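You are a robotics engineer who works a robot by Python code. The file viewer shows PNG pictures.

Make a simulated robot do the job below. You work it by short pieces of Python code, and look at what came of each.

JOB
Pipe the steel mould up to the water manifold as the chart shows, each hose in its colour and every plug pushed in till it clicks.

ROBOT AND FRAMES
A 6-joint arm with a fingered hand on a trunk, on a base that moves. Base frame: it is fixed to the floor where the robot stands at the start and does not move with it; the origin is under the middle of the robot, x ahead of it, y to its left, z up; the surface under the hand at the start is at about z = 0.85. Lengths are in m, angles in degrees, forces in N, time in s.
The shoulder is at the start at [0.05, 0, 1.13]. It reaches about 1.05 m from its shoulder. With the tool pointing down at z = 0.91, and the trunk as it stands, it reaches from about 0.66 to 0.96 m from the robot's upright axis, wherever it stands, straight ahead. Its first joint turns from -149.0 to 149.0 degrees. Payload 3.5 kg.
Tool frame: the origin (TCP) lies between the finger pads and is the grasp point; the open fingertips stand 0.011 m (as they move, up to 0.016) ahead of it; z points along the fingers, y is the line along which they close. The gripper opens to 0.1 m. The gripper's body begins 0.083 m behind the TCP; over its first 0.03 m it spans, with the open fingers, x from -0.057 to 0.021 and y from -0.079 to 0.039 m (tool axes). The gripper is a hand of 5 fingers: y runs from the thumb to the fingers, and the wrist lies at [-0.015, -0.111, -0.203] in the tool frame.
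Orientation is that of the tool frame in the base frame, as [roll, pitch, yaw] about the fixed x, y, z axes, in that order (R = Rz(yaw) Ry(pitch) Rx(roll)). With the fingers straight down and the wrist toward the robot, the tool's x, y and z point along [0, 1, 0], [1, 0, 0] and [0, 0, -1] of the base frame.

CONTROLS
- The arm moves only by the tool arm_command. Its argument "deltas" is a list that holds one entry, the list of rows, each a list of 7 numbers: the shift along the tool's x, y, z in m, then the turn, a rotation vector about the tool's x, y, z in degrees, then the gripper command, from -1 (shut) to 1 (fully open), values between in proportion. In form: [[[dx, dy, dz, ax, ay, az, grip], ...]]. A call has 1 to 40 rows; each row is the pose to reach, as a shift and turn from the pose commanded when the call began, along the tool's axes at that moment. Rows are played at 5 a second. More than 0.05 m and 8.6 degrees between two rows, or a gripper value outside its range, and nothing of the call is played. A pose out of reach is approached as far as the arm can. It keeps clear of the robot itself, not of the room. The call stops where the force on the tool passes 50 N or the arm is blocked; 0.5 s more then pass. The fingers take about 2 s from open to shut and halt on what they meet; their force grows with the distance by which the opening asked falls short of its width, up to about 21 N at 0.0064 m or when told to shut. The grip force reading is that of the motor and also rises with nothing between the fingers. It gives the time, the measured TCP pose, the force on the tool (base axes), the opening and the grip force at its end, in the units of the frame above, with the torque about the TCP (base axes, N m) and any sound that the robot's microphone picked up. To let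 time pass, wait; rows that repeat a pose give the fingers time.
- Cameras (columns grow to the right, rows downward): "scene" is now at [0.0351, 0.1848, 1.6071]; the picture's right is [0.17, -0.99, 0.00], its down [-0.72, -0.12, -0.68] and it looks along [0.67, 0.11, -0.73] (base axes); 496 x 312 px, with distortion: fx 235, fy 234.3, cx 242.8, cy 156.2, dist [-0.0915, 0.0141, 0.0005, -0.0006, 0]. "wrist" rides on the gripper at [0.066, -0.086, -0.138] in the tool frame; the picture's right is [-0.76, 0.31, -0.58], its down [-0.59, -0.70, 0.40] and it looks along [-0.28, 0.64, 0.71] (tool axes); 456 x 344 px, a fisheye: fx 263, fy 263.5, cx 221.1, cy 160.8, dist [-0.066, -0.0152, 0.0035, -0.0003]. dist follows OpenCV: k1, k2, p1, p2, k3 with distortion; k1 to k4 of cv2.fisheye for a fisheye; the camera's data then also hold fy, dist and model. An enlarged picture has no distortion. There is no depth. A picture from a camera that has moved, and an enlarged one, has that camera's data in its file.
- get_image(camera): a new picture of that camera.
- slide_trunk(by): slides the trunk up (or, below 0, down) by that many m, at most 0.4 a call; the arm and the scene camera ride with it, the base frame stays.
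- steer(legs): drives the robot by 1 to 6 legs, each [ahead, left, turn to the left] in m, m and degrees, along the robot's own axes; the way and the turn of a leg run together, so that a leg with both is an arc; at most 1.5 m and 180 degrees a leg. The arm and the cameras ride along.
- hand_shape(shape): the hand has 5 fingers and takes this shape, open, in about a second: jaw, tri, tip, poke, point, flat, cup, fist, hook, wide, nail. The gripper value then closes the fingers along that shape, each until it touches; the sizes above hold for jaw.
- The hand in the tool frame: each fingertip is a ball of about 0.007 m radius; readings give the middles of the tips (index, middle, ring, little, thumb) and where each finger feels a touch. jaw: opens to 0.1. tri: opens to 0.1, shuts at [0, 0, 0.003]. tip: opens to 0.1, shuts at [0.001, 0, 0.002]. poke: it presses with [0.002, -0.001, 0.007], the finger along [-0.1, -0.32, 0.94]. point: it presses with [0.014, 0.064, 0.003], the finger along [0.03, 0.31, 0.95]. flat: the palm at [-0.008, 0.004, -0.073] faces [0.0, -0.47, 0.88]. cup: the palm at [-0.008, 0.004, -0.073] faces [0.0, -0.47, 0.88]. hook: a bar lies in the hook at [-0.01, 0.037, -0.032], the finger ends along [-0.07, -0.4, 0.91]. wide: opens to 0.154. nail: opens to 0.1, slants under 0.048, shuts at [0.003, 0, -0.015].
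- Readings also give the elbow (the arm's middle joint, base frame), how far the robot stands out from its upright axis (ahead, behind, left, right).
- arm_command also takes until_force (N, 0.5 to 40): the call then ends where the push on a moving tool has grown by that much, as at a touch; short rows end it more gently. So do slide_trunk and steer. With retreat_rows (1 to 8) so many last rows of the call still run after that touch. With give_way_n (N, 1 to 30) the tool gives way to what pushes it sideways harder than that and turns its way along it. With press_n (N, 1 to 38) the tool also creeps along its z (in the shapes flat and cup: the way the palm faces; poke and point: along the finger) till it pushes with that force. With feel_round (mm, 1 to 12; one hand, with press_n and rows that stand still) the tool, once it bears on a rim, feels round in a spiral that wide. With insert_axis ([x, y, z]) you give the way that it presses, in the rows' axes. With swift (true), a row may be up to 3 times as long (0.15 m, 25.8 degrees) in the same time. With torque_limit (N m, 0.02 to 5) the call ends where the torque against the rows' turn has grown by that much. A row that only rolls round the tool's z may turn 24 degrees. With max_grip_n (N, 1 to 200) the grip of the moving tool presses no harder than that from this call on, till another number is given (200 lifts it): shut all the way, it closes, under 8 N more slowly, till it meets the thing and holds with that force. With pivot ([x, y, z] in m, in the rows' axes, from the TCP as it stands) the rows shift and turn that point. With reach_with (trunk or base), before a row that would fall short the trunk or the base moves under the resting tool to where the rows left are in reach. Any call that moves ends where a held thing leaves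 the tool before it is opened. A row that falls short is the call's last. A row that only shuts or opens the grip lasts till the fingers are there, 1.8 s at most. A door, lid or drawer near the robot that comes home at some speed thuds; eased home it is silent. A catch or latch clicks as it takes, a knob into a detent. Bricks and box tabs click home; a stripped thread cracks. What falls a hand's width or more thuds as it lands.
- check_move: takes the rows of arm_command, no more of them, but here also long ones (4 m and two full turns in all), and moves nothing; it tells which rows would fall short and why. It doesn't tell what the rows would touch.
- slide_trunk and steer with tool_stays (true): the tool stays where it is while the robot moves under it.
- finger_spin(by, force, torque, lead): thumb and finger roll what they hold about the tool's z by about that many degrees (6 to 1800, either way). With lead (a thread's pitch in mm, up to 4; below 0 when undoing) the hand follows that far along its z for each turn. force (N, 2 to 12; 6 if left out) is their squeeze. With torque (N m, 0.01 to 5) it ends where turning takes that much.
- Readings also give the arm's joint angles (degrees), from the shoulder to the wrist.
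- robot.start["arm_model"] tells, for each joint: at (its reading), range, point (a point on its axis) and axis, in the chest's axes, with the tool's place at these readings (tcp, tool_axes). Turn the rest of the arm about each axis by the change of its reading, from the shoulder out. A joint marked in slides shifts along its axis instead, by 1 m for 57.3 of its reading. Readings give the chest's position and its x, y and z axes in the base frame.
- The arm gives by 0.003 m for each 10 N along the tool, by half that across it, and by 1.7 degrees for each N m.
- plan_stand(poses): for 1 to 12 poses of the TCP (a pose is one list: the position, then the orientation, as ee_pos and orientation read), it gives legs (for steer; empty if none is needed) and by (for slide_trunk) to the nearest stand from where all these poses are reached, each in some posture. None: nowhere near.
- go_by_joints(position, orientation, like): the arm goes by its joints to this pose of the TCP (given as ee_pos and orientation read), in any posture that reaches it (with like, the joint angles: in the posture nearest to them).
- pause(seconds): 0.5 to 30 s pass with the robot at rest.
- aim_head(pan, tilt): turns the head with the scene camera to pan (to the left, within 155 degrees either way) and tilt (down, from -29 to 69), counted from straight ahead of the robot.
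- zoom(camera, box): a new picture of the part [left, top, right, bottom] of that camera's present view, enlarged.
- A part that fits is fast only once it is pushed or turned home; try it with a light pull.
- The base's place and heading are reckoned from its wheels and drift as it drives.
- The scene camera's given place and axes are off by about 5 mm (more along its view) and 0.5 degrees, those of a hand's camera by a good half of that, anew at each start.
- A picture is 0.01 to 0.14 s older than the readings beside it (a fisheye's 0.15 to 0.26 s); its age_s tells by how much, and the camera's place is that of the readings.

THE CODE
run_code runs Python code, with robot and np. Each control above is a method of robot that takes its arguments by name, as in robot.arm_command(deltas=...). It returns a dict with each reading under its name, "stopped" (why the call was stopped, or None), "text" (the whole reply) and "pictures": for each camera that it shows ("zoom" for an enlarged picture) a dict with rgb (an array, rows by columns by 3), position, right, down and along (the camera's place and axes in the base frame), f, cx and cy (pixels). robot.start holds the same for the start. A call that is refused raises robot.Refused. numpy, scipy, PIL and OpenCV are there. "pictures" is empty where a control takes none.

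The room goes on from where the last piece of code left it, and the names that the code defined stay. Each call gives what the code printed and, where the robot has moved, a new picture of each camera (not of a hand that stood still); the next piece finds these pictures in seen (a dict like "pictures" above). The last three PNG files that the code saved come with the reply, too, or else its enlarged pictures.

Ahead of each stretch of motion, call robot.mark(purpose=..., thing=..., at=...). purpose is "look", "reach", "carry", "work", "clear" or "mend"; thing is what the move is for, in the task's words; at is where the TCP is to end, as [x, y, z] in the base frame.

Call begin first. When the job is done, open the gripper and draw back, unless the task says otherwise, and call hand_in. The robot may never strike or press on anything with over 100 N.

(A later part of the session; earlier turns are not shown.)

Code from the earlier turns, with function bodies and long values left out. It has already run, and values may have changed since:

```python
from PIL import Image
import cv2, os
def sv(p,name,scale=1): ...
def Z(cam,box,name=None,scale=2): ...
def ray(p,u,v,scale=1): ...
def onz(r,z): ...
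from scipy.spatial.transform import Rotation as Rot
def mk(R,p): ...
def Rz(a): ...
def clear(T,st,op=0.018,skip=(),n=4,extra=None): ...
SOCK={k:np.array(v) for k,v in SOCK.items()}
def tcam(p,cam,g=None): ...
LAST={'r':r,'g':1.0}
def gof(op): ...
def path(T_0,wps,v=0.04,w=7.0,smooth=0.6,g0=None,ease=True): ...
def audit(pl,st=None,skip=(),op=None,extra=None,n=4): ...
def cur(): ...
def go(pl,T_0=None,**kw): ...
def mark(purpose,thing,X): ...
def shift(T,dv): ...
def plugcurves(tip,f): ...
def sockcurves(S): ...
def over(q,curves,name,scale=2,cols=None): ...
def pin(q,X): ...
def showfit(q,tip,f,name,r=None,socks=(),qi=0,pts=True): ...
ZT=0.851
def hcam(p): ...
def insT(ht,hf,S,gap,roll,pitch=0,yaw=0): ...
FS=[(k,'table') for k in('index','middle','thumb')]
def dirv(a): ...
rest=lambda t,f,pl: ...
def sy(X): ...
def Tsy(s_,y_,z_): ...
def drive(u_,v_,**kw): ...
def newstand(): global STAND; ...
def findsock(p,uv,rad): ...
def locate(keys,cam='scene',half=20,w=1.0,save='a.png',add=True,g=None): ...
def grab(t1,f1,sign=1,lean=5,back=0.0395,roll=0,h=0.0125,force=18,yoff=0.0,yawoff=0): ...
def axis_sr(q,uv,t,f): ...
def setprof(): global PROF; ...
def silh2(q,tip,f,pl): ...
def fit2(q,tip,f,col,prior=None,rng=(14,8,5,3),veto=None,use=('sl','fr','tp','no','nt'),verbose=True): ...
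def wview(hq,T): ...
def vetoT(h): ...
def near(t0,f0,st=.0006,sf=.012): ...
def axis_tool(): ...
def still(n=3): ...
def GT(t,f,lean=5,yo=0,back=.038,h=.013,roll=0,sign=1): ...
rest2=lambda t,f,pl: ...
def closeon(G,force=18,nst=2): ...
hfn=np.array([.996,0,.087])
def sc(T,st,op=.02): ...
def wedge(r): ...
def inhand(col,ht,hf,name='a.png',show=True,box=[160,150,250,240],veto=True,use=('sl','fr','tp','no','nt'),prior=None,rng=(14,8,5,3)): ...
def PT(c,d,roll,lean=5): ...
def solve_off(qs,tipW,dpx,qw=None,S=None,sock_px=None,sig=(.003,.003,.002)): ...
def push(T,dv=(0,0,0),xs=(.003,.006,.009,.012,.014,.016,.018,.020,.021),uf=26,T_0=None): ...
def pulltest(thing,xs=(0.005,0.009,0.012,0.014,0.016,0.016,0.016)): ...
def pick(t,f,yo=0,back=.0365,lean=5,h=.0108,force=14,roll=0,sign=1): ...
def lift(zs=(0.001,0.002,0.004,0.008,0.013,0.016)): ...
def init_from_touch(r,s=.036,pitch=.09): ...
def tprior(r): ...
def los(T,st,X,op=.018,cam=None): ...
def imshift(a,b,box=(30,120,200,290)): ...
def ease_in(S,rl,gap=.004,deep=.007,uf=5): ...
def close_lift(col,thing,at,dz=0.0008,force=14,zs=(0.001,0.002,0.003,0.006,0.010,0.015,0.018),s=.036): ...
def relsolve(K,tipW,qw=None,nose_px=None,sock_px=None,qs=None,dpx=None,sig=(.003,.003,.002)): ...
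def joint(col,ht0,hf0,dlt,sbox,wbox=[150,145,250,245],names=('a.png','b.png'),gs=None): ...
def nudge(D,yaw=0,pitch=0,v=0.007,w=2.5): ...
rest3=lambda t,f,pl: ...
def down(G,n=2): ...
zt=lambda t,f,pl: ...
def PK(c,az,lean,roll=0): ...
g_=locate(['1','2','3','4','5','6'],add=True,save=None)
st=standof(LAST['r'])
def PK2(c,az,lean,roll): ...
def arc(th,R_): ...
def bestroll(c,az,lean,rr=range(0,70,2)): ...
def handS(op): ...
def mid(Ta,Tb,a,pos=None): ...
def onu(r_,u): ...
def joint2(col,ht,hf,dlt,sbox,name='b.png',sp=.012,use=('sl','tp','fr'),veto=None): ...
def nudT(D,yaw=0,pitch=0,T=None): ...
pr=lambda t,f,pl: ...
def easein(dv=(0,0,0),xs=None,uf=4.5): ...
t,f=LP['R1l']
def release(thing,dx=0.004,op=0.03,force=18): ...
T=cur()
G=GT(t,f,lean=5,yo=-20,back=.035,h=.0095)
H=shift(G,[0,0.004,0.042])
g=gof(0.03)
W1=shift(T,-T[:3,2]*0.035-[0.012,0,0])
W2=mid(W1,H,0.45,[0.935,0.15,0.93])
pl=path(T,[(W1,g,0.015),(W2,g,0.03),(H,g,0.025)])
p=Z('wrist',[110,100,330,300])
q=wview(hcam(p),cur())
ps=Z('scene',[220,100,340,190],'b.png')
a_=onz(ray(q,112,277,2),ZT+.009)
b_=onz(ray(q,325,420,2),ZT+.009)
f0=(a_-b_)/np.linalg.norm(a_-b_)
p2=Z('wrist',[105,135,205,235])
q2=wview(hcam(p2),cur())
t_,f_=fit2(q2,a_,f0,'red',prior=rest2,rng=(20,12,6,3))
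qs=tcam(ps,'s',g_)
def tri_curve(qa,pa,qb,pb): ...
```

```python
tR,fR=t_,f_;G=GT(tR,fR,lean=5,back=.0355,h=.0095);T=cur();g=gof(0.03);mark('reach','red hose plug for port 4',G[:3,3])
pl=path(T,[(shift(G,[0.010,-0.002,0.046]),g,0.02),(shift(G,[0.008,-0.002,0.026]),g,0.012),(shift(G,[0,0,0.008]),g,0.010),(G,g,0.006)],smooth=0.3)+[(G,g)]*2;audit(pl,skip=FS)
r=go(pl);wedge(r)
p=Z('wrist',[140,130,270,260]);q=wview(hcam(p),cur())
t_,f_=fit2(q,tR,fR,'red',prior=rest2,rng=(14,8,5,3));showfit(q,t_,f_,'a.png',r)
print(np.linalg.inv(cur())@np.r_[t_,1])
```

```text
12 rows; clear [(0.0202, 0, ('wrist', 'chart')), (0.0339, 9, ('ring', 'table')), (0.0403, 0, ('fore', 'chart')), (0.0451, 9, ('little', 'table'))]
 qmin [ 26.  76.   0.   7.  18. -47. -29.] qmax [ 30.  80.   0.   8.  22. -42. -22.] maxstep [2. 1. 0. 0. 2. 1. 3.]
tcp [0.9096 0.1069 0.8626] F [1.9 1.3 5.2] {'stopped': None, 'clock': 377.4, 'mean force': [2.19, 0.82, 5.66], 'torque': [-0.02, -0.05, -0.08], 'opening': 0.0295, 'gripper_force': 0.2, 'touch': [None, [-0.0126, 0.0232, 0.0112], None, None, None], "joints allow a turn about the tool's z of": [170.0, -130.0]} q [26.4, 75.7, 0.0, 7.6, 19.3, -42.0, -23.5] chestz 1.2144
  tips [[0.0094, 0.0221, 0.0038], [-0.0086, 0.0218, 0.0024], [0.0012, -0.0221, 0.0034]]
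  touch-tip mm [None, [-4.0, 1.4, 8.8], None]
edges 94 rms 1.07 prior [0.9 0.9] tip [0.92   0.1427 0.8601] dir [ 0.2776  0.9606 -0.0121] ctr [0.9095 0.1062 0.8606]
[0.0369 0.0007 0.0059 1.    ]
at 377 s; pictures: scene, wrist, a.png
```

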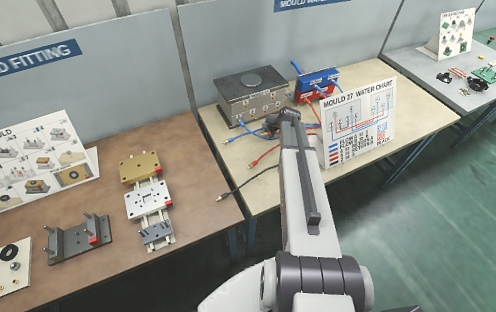

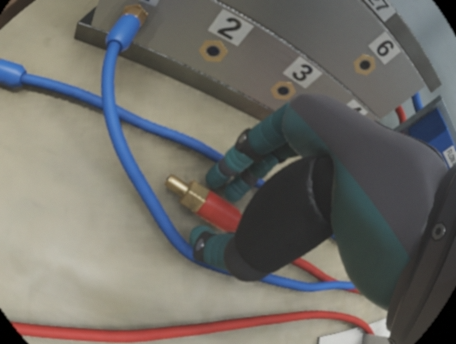

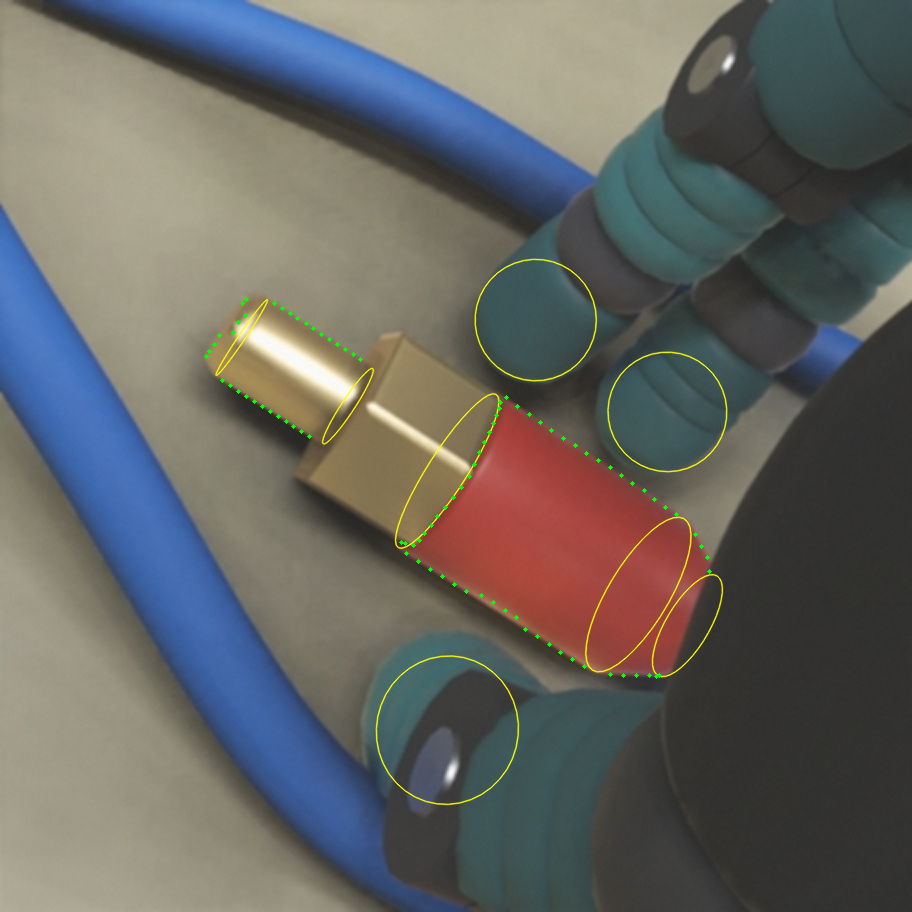

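```python
def close_lift2(col,thing,at,dv,force=18,s=.0356,zs=(0.001,0.002,0.003,0.006,0.010,0.015,0.018)):
    T=shift(LAST['cmd'],dv);r=go([(T,-1.0)]*4,T_0=LAST['cmd'],max_grip_n=force);wedge(r)
    mark('carry',thing,at);r=lift(zs);tc=r.get('touch')
    if tc and all(tc[i] is not None for i in(0,1,4)): return (r,)+inhand(col,*init_from_touch(r,s),prior=tprior(r),rng=(20,14,8,5,3))
    return (r,)+inhand(col,np.array([s,0,.006]),hfn,rng=(20,14,8,5,3))
r,ht,hf,h=close_lift2('red','red hose plug for port 4',SOCK['4']-[0.06,0,0],f_*[1,1,0]*0.001+[0,0,0.0008])
```

```text
tcp [0.9101 0.108  0.8631] F [0.8 0.1 1.6] {'stopped': None, 'clock': 378.7, 'mean force': [1.08, -0.31, 3.15], 'torque': [-0.01, -0.02, -0.01], 'opening': 0.0149, 'gripper_force': 18.2, 'touch': [[0.0073, 0.0089, 0.0043], [-0.0094, 0.0112, 0.006], None, None, [0.0005, -0.0088, 0.0022]], "joints allow a turn about the tool's z of": [170.0, -130.0]} q [26.3, 75.7, 0.0, 7.6, 19.3, -42.1, -23.6] chestz 1.2144
  tips [[0.0076, 0.0142, 0.004], [-0.0087, 0.0142, 0.0039], [0.0001, -0.0127, 0.002]]
  touch-tip mm [[-0.3, -5.3, 0.3], [-0.7, -3.0, 2.1], [0.4, 3.9, 0.2]]
tcp [0.91   0.1072 0.8787] F [-0.5 -0.2 -0.5] {'stopped': None, 'clock': 380.4, 'torque': [0.02, 0.03, 0.0], 'opening': 0.0116, 'gripper_force': 18.1, 'touch': [[0.0089, 0.0094, 0.004], [-0.0098, 0.0084, 0.0036], None, None, [0.0, -0.009, 0.002]], "joints allow a turn about the tool's z of": [160.0, -140.0]} q [26.4, 77.3, 0.0, 7.4, 18.8, -43.7, -22.9] chestz 1.2144
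  tips [[0.0099, 0.013, 0.0045], [-0.0104, 0.0144, 0.004], [0.0006, -0.0131, 0.003]]
  touch-tip mm [[-1.0, -3.6, -0.5], [0.6, -6.0, -0.4], [-0.6, 4.1, -1.0]]
edges 72 rms 0.86 prior [0.4] tip [ 0.0358 -0.0008  0.0053] dir [ 0.9945 -0.0059  0.1046] ctr [-0.002  -0.0006  0.0013]
at 380 s; pictures: scene, wrist, a.png
```

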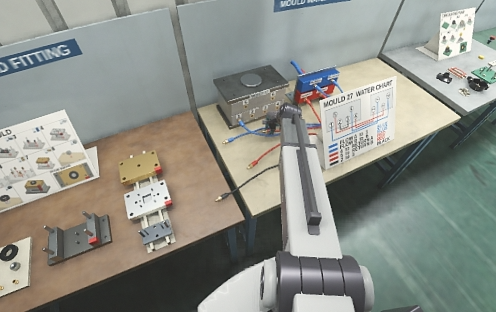

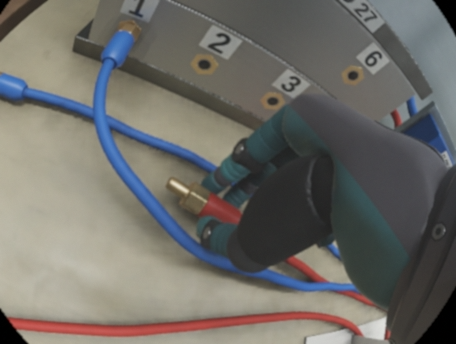

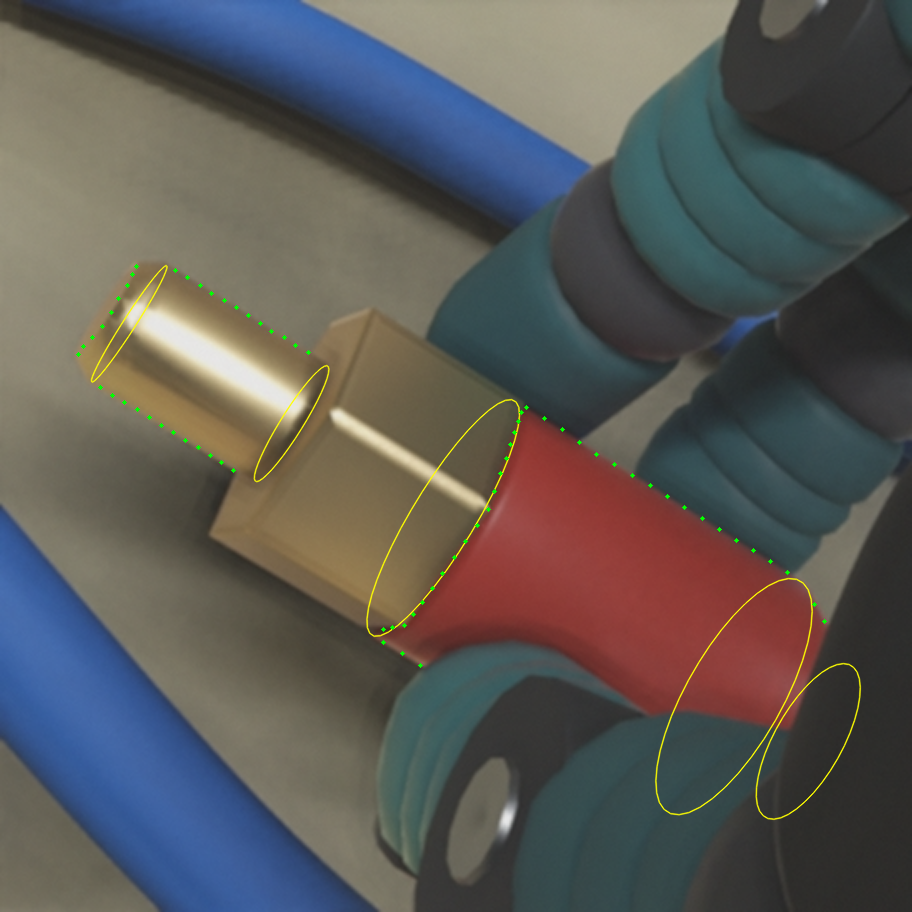

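```python
T=cur();E=insT(ht,hf,SOCK['4'],0.027,30)
M1=mid(T,E,0.2,[0.932,0.092,0.895]);M2=mid(T,E,0.6,[0.953,0.05,0.899])
pl=path(T,[(M1,-1.0,0.013),(M2,-1.0,0.014),(E,-1.0,0.012)],w=5.5);audit(pl,skip=FS)
r=go(pl);wedge(r)
def touchprior(r):
    tc=r['touch'];xi,xm=tc[0][0],tc[1][0];yf=tc[0][1]+(tc[1][1]-tc[0][1])*(tc[4][0]-xi)/(xm-xi);y=(yf+tc[4][1])/2
    return y,(lambda t,f,pl:[((t-f*t[0]/f[0])[1]-y)/.0003,((t-f*t[0]/f[0])[2]-.0017)/.001])
def refit(col,ht,hf,name='a.png',yawg=None,rng=(14,9,6,4,3)):
    r=LAST['r'];y,pr=touchprior(r);tp=r['fingertips'];sl=(tp[0][1]-tp[1][1])/(tp[0][0]-tp[1][0]) if yawg is None else yawg
    f0=np.array([1,sl,hf[2]]);f0/=np.linalg.norm(f0);t0=np.array([0,y,0.0017])+f0*ht[0]/f0[0]
    p=Z('wrist',[150,150,250,250]);h=hcam(p);t_,f_=fit2(h,t0,f0,col,veto=vetoT(h),prior=pr,rng=rng);showfit(h,t_,f_,name);return t_,f_
ht,hf=refit('red',ht,hf)
p=Z('wrist',[80,110,220,250]);q=wview(hcam(p),cur());T=cur();tw=T[:3,:3]@ht+T[:3,3];fw=T[:3,:3]@hf;print(tw,fw,q['position'])
over(q,plugcurves(tw,fw)+sockcurves(SOCK['4']),'b.png')
ps=Z('scene',[250,90,330,160],'c.png')
```

```text
17 rows; clear [(0.0297, 16, ('cam', 'mould')), (0.0351, 9, ('index', 'mould')), (0.0409, 16, ('boom', 'chart')), (0.0424, 9, ('palm', 'mould'))]
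 qmin [ 25.  77.   0.   7.  -4. -76. -21.] qmax [ 29.  83.   0.  16.  18. -44.  62.] maxstep [1. 1. 0. 1. 3. 2. 8.]
tcp [0.9566 0.005  0.8978] F [ 0.4  0.4 -0.5] {'stopped': None, 'clock': 384.2, 'torque': [0.02, -0.05, -0.01], 'opening': 0.0116, 'gripper_force': 18.3, 'touch': [[0.0088, 0.0085, 0.0038], [-0.01, 0.01, 0.0039], None, None, [-0.0002, -0.0091, 0.0026]], "joints allow a turn about the tool's z of": [30.0, -120.0]} q [28.3, 83.4, 0.0, 16.0, -4.1, -75.7, 62.4] chestz 1.2149
  tips [[0.0099, 0.013, 0.0045], [-0.0104, 0.0144, 0.004], [-0.0008, -0.0128, 0.0032]]
  touch-tip mm [[-1.1, -4.5, -0.7], [0.4, -4.4, -0.1], [0.6, 3.7, -0.6]]
edges 55 rms 0.46 prior [-1.1  0.2] tip [ 0.0362 -0.0024  0.0035] dir [ 0.9972 -0.0596  0.0443] ctr [-0.0017 -0.0002  0.0018]
[0.993  0.0068 0.8992] [0.9968 0.0177 0.0783] [1.0067 0.0079 1.0592]
at 384 s; pictures: scene, wrist, a.png, b.png, c.png
```

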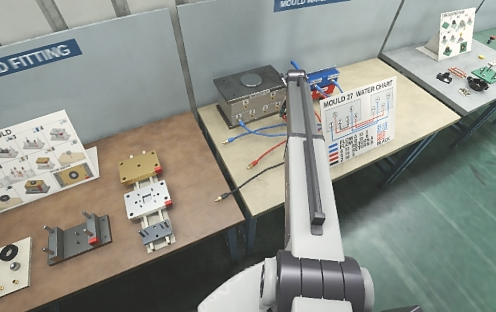

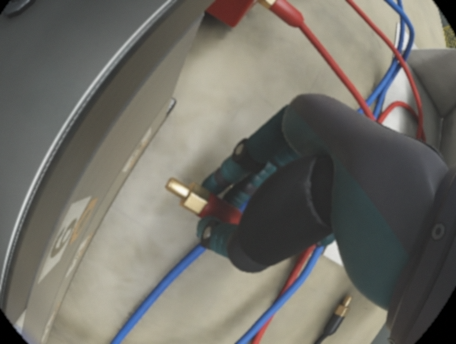

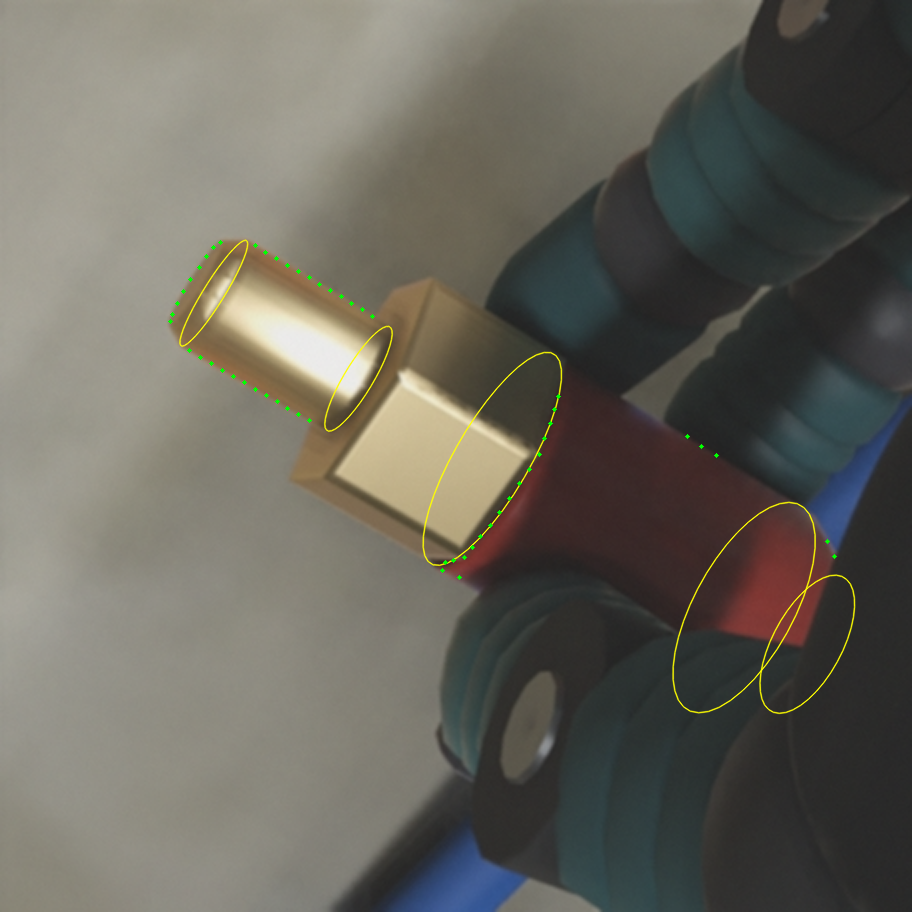

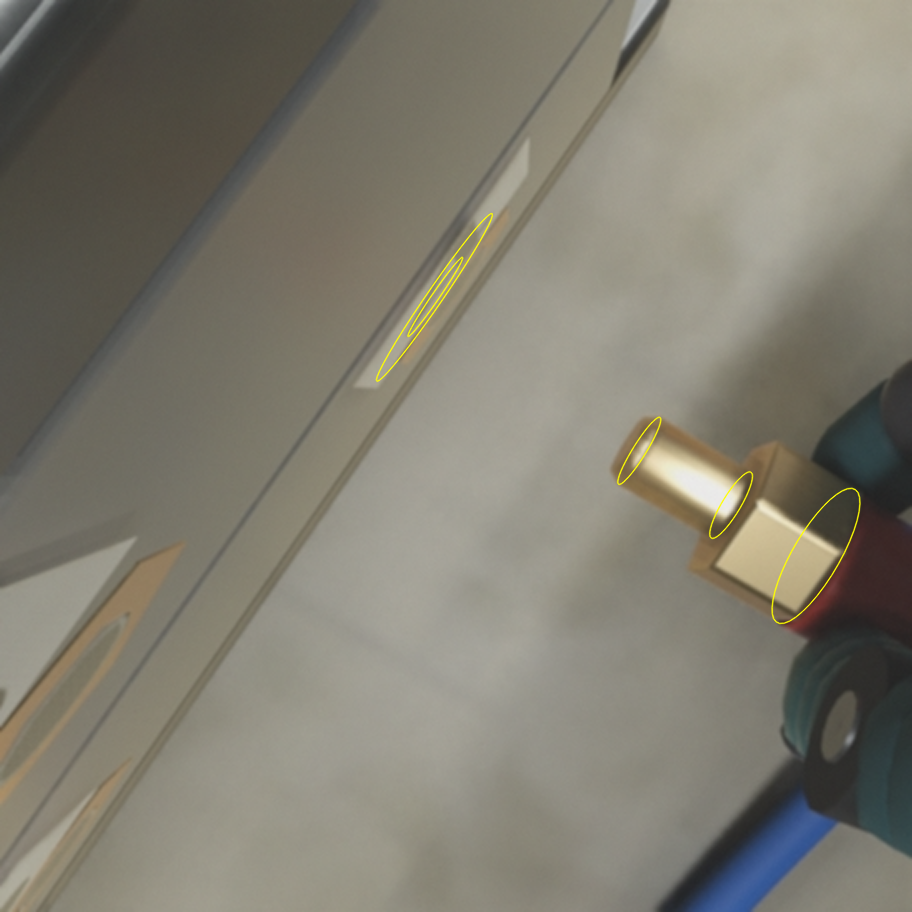

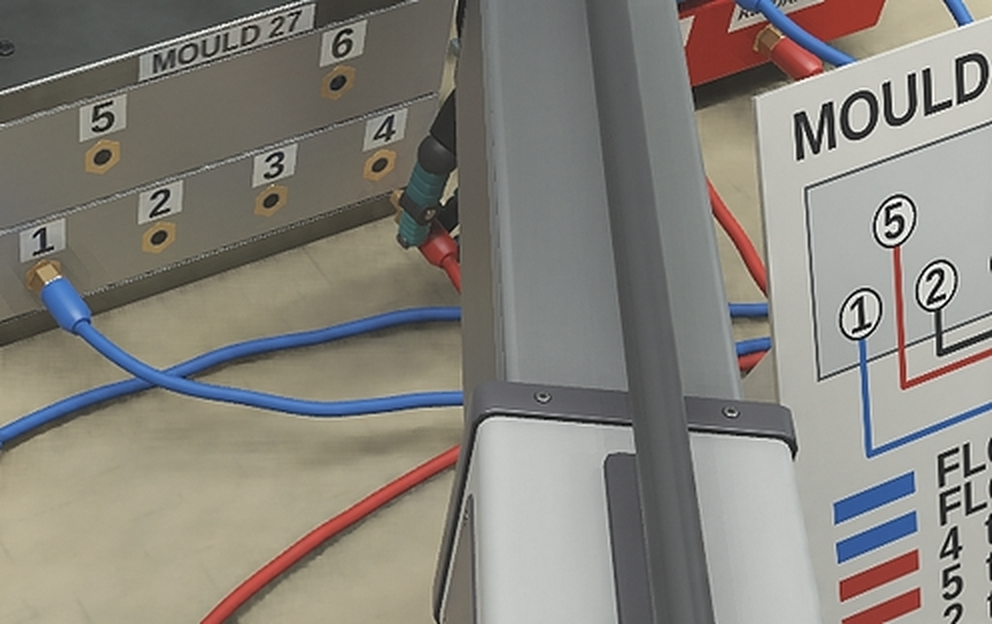

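```python
p=Z('wrist',[105,125,165,185]);q=wview(hcam(p),cur())
im=cv2.resize(p['rgb'],None,fx=2,fy=2,interpolation=cv2.INTER_CUBIC).astype(float);m_=im.mean((0,1));im=np.clip((im-m_)*3+128,0,255).astype(np.uint8);Image.fromarray(im).save('a.png')
print(pin(q,SOCK['4'])*2+.5)
```

```text
[[486.6657 470.5179]]
at 384 s; pictures: a.png
```

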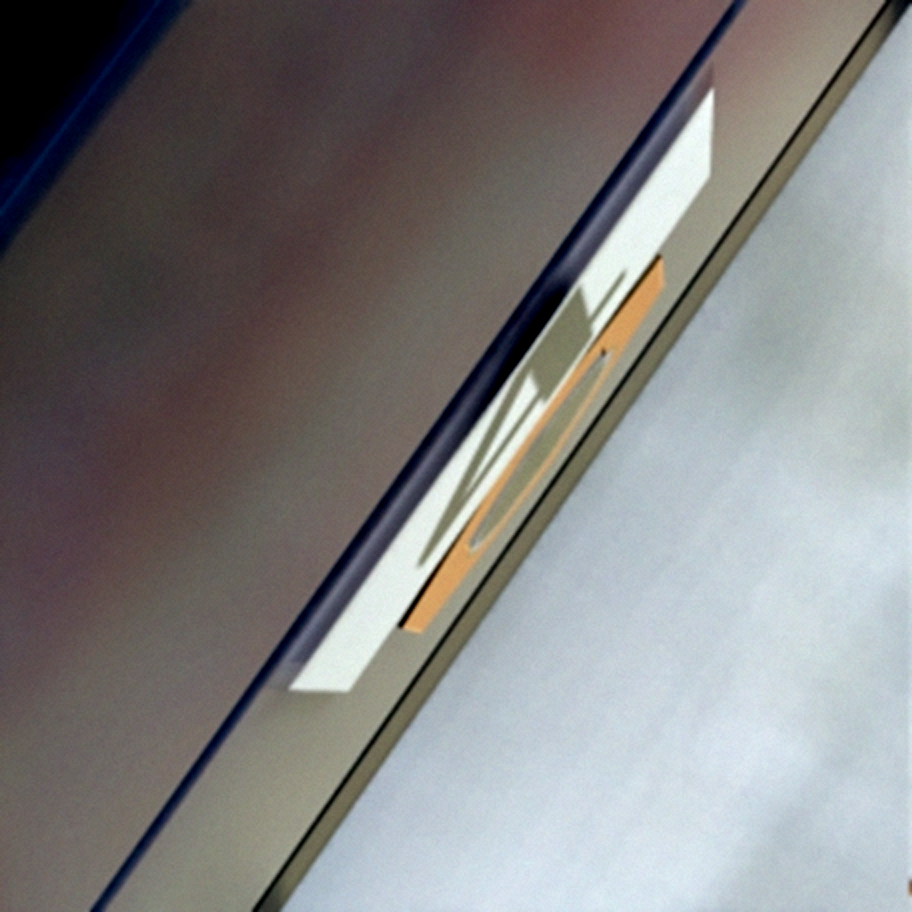

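```python
Sx=onz(ray(q,538,450,2),SOCK['4'][2]);dlt=SOCK['4']-Sx;print(dlt)
t2,f2,qs=joint2('red',ht,hf,dlt,[274,104,294,122]);over(qs,plugcurves(t2,f2)+sockcurves(SOCK['4']),'a.png')
```

```text
[0.0014 0.002  0.    ]
edges 31 rms 0.35 prior [ 2.2 -0.3 -0.3  0.5] tip [0.9935 0.008  0.896 ] dir [0.9973 0.019  0.0713] ctr [0.9556 0.0072 0.8933]
wrist [0.9944 0.0088 0.8992] [0.9968 0.0177 0.0783] joint [0.9935 0.008  0.896 ] [0.9973 0.019  0.0713]
at 384 s; pictures: b.png, a.png
```

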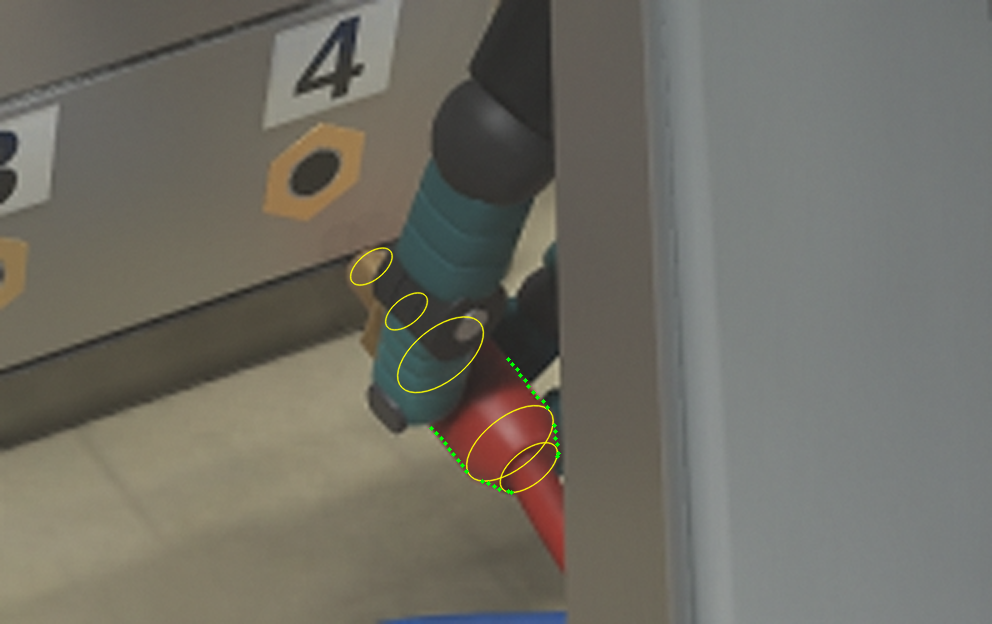

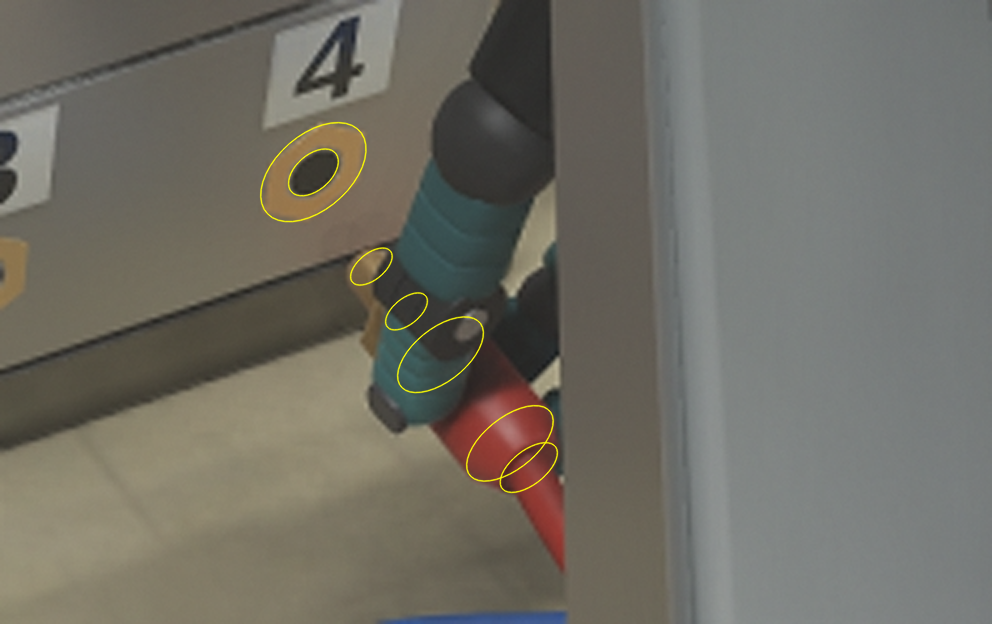

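```python
t2=np.array([0.9937,0.0084,0.8957]);D=SOCK['4']-t2-[0.007,0,0];yw,pt=-1,-2.5
G=nudT(D,yw,pt);print(clear(shift(G,[0.024,0,0]),st,n=5));mark('carry','red hose plug for port 4',G[:3,3])
r=nudge(D,yw,pt)
def checkpre(col,K,t2,f2,D,yw,pt,box):
    T=cur();t2e=t2+D;f2e=Rz(yw)@Rot.from_euler('y',-pt,degrees=True).as_matrix()@f2
    ps=Z('scene',box);qs=tcam(ps,'s',g_)
    pr=lambda t,f,pl:list((f-f2e)/.004)+[(t[0]-t2e[0])/.0004]
    t3,f3=fit2(qs,t2e,f2e,col,prior=pr,use=('sl','tp'),rng=(10,8,5,3));print('off',t3-t2e,'to socket',SOCK[K]-t3)
    over(qs,plugcurves(t3,f3)+sockcurves(SOCK[K]),'a.png');sv(ps,'b.png',2);return t3,f3
t3,f3=checkpre('red','4',t2,f2,D,yw,pt,[274,102,294,120])
```

```text
[(0.0057, 'index', 'mould'), (0.0065, 'thumb', 'mould'), (0.0071, 'palm', 'mould'), (0.0083, 'fore', 'mould'), (0.0236, 'middle', 'mould')]
tcp [ 0.9752 -0.0005  0.898 ] F [-0.3  0.  -0.8] {'stopped': None, 'clock': 385.5, 'torque': [-0.01, -0.02, 0.04], 'opening': 0.0116, 'gripper_force': 18.3, 'touch': [[0.0082, 0.0094, 0.0036], [-0.01, 0.0101, 0.0038], None, None, [-0.0007, -0.0084, 0.0014]], "joints allow a turn about the tool's z of": [10.0, -110.0]} q [27.5, 83.7, 0.0, 17.6, -5.3, -78.2, 63.8] chestz 1.2149
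  tips [[0.0099, 0.013, 0.0045], [-0.0104, 0.0144, 0.004], [-0.0008, -0.0128, 0.0032]]
  touch-tip mm [[-1.7, -3.6, -0.9], [0.4, -4.3, -0.2], [0.1, 4.4, -1.8]]
edges 25 rms 1.9 prior [-0.  -0.4  0.3  0. ] tip [1.0123 0.006  0.9003] dir [ 0.9996 -0.0001  0.0287] ctr [0.9744 0.006  0.8992]
off [0.     0.0019 0.005 ] to socket [ 0.007  -0.0019 -0.005 ]
at 386 s; pictures: scene, wrist, a.png, b.png
```

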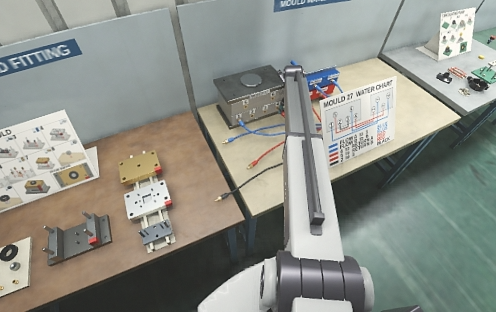

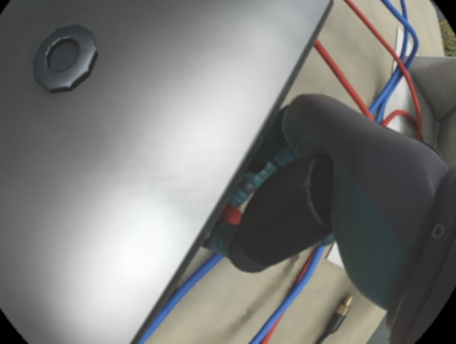

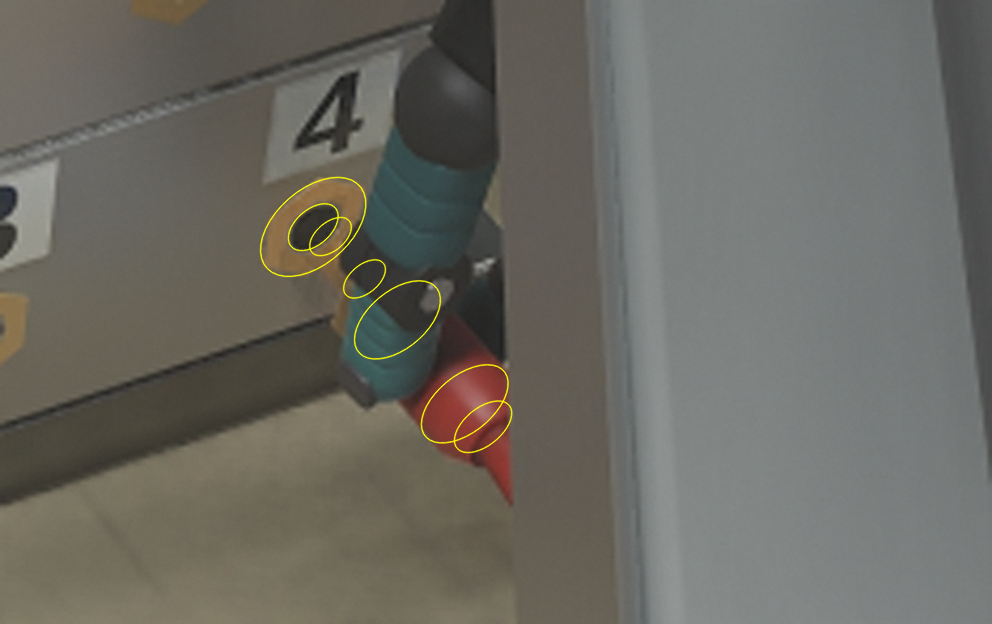

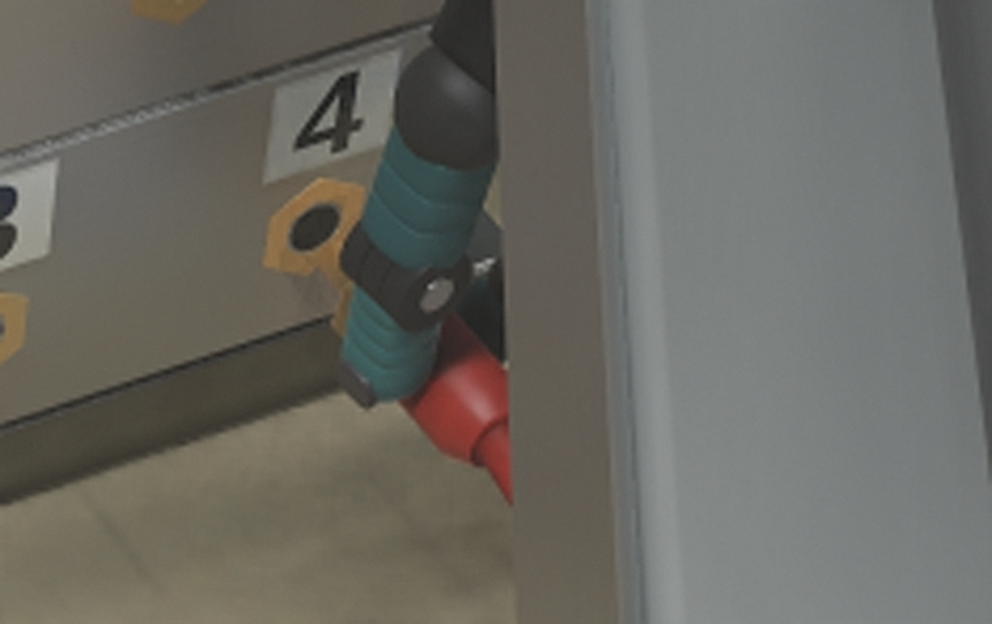

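```python
t2e=t2+D;f2e=Rz(yw)@Rot.from_euler('y',-pt,degrees=True).as_matrix()@f2
ps=Z('scene',[279,107,289,117]);qs=tcam(ps,'s',g_)
over(qs,plugcurves(t2e,f2e)+sockcurves(SOCK['4']),'a.png')
ps2=Z('scene',[274,102,294,120]);qs2=tcam(ps2,'s',g_)
pr=lambda t,f,pl:list((f-f2e)/.004)+[(t[0]-t2e[0])/.0004]
t3,f3=fit2(qs2,t2e,f2e,'red',prior=pr,use=('sl','tp'),rng=(6,4,3),veto=[(495,0),(992,0),(992,624),(500,624),(495,400)]);print(t3-t2e);showfit(qs2,t3,f3,'b.png',socks=['4'])
```

```text
edges 21 rms 0.33 prior [ 0.   0.2 -0.1  0. ] tip [1.0123 0.0026 0.8956] dir [0.9996 0.0023 0.0272] ctr [0.9743 0.0025 0.8946]
[ 0.     -0.0015  0.0003]
at 386 s; pictures: a.png, b.png
```

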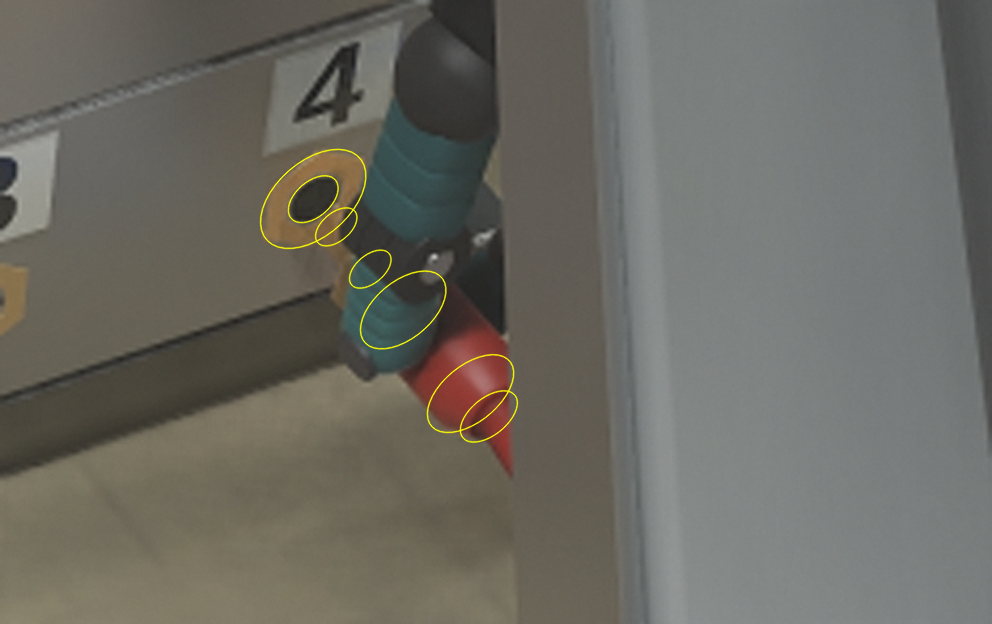

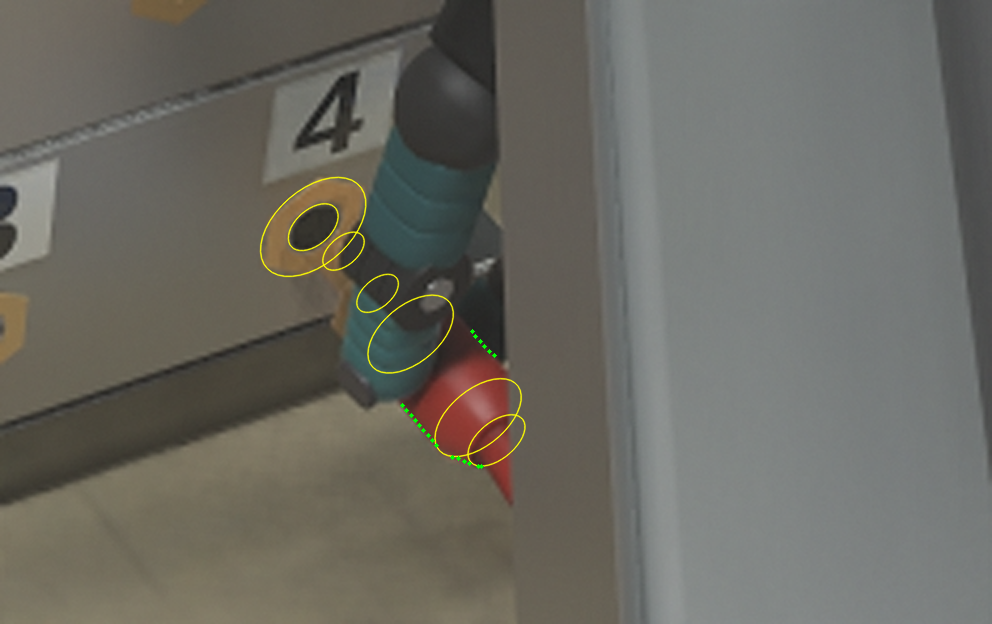

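```python
mark('work','push red plug into port 4',cur()[:3,3]+[0.02,0,0])
r=easein(dv=(0,0.0006,0))
ps=Z('scene',[274,102,294,120],'b.png')
```

```text
tcp [0.986  0.0018 0.8983] F [-2.  -1.5 -1.9] {'stopped': "stopped in row 10: the force on the tool changed by as much as was asked; the commanded pose now lies on the row's line, as far along as the tool got", 'clock': 388.0, 'torque': [0.02, 0.0, 0.05], 'opening': 0.0112, 'gripper_force': 17.6, 'touch': [[0.0082, 0.0086, 0.0039], [-0.0103, 0.0108, 0.0036], None, None, [-0.0006, -0.0093, 0.0025]], "joints allow a turn about the tool's z of": [10.0, -110.0], 'stopped in row 10': "the force on the tool changed by as much as was asked; the commanded pose now lies on the row's line, as far along as the tool got"} q [27.1, 83.8, 0.0, 18.1, -5.4, -78.4, 64.7] chestz 1.2149
  tips [[0.0091, 0.0133, 0.0032], [-0.0104, 0.0144, 0.004], [-0.001, -0.0139, 0.0029]]
  touch-tip mm [[-0.9, -4.7, 0.7], [0.1, -3.6, -0.4], [0.4, 4.6, -0.4]]
moved [0.0108 0.0022 0.0003]
at 388 s; pictures: scene, wrist, b.png
```

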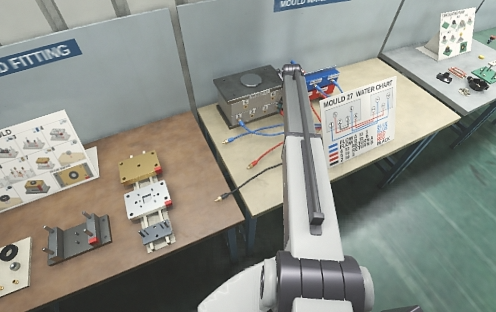

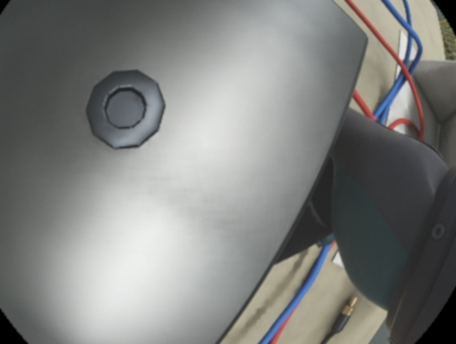

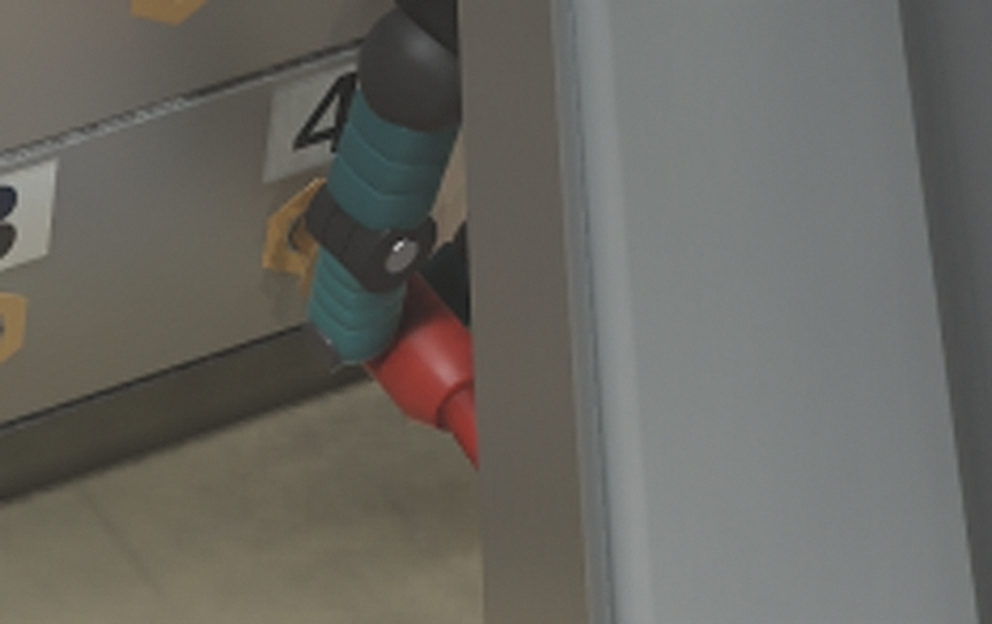

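```python
r=push(cur(),dv=(0,-0.0005,-0.0005))
Z('scene',[274,102,294,120],'a.png')
if r.get('heard') and 'snap' in r['heard']:
    r=pulltest('red plug in port 4',xs=(0.005,0.009,0.012,0.014,0.015,0.015,0.015))
    Z('scene',[274,102,294,120],'b.png')
```

```text
tcp [ 1.0014 -0.0015  0.8976] F [-21.8  -3.   -1. ] {'stopped': None, 'clock': 390.1, 'torque': [-0.08, 0.09, -0.12], 'opening': 0.0091, 'gripper_force': 20.9, 'touch': [[0.0092, 0.0078, 0.003], [-0.009, 0.012, 0.0043], None, None, [-0.0085, -0.0072, 0.0009]], "joints allow a turn about the tool's z of": [0.0, -100.0]} q [26.5, 83.9, 0.0, 19.0, -5.8, -79.0, 65.6] chestz 1.2144
  tips [[0.0084, 0.0121, 0.0031], [-0.0079, 0.015, 0.004], [-0.0097, -0.0127, 0.0016]]
  touch-tip mm [[0.8, -4.3, -0.1], [-1.1, -3.0, 0.3], [1.2, 5.5, -0.7]]
HEARD None
at 390 s; pictures: scene, wrist, a.png
```

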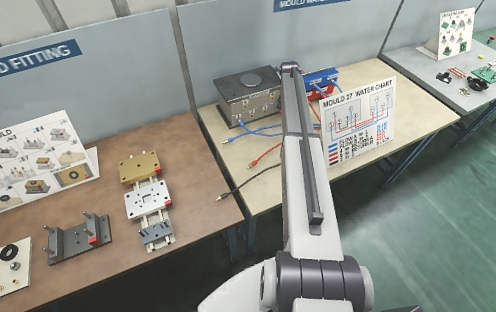

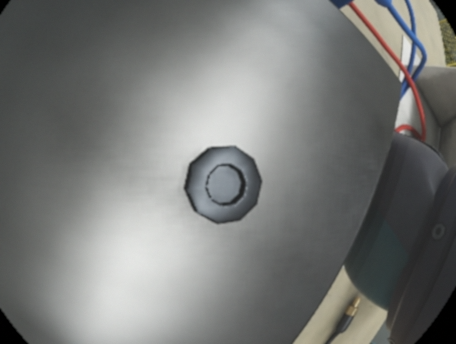

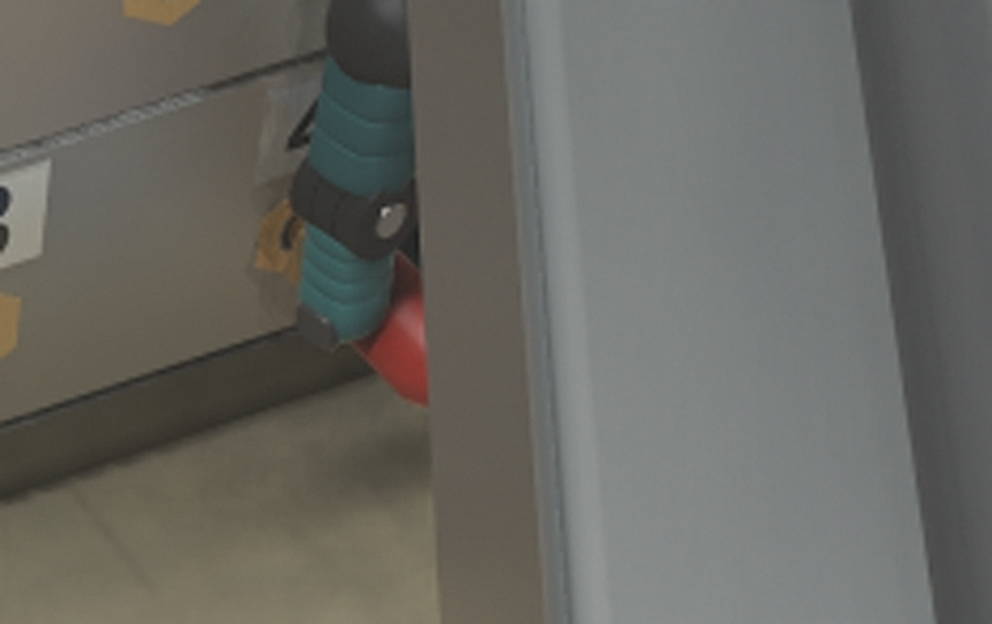

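```python
T=LAST['cmd']
r=go([(shift(T,[x,-0.0001*x/0.001,0]),-1.0) for x in (0.002,0.004,0.0055,0.0065)],T_0=T,until_force=12);wedge(r);print('HEARD',r.get('heard'))
Z('scene',[274,102,294,120],'a.png')
```

```text
tcp [1.0026 0.0003 0.8977] F [-26.3  -2.1  -1.3] {'stopped': None, 'clock': 391.1, 'torque': [0.07, -0.13, -0.24], 'opening': 0.0088, 'gripper_force': 20.9, 'touch': [[0.0083, 0.0077, 0.0026], [-0.009, 0.0106, 0.0047], None, None, [-0.0117, -0.0072, 0.0008]], 'out of reach, approached as far as the arm can': 'row 4 (row 4: joint 3 at its end (1 is at the shoulder); short by 0.004 m and 0.0 degrees)', "joints allow a turn about the tool's z of": [0.0, -100.0]} q [26.4, 83.8, 0.0, 19.1, -5.7, -78.7, 65.7] chestz 1.2145
  tips [[0.0084, 0.0121, 0.0031], [-0.0079, 0.015, 0.004], [-0.0113, -0.0119, 0.0015]]
  touch-tip mm [[-0.1, -4.4, -0.5], [-1.1, -4.4, 0.7], [-0.4, 4.7, -0.7]]
HEARD None
at 391 s; pictures: scene, wrist, a.png
```

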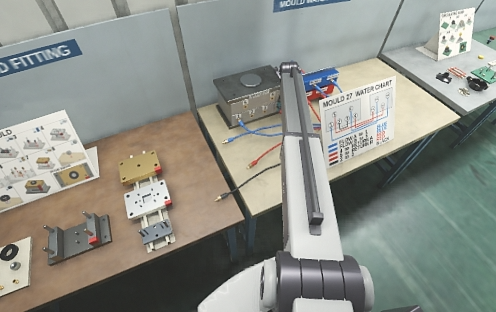

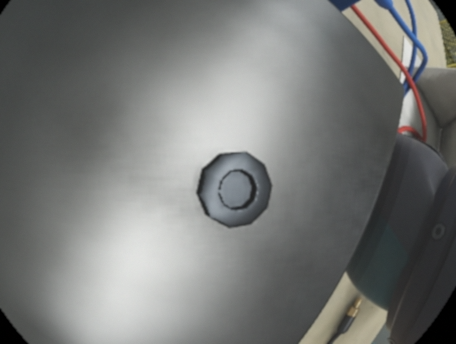

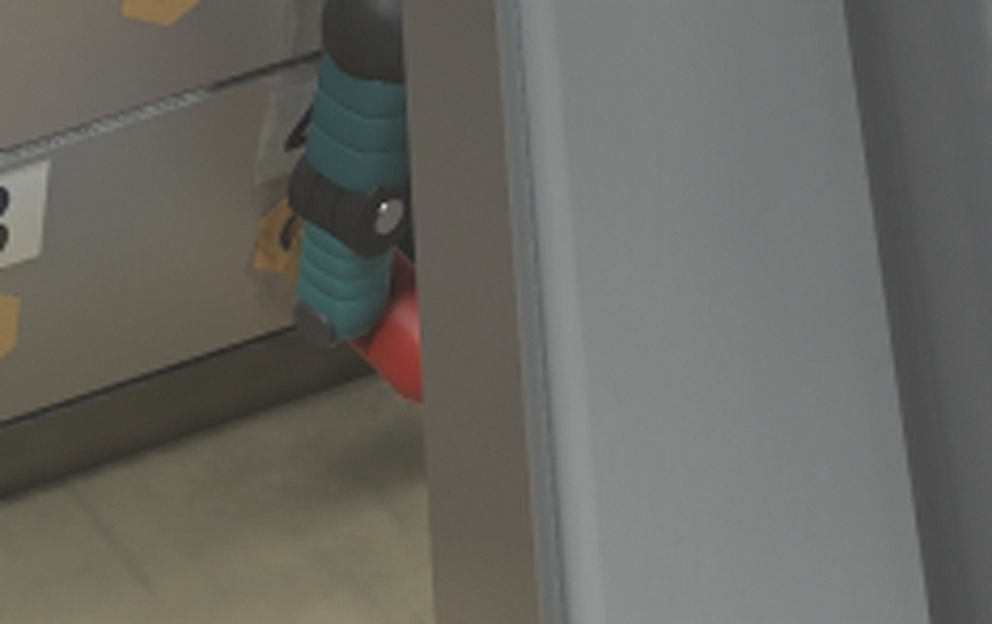

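```python
T=LAST['cmd']
def rollT(T,a,dv=(0,0,0)): return mk(Rot.from_euler('x',a,degrees=True).as_matrix()@T[:3,:3],T[:3,3]+np.array(dv))
pl=[(rollT(T,a,dv),-1.0) for a,dv in [(-1.5,(-0.003,0.001,0)),(-3,(-0.003,0.002,0)),(-4.5,(-0.002,0.003,0)),(-6,(-0.001,0.004,0)),(-7,(0,0.0045,0)),(-7,(0.001,0.0045,0))]]
r=go(pl,T_0=T,until_force=12);wedge(r);print('HEARD',r.get('heard'))
Z('scene',[274,102,294,120],'a.png')
```

```text
tcp [1.0036 0.001  0.8984] F [-25.1  -8.9  -1.3] {'stopped': None, 'clock': 392.5, 'torque': [0.12, -0.1, -0.2], 'opening': 0.0093, 'gripper_force': 21.6, 'touch': [[0.0086, 0.0095, 0.0027], [-0.0087, 0.0119, 0.0035], None, None, [-0.0102, -0.0058, 0.0016]], "joints allow a turn about the tool's z of": [10.0, -110.0]} q [24.5, 83.7, 0.0, 18.2, -12.2, -75.6, 69.0] chestz 1.2145
  tips [[0.0104, 0.0129, 0.0033], [-0.0078, 0.0161, 0.0058], [-0.0114, -0.0114, 0.0014]]
  touch-tip mm [[-1.8, -3.4, -0.6], [-0.9, -4.2, -2.3], [1.2, 5.6, 0.2]]
HEARD None
at 393 s; pictures: scene, wrist, a.png
```

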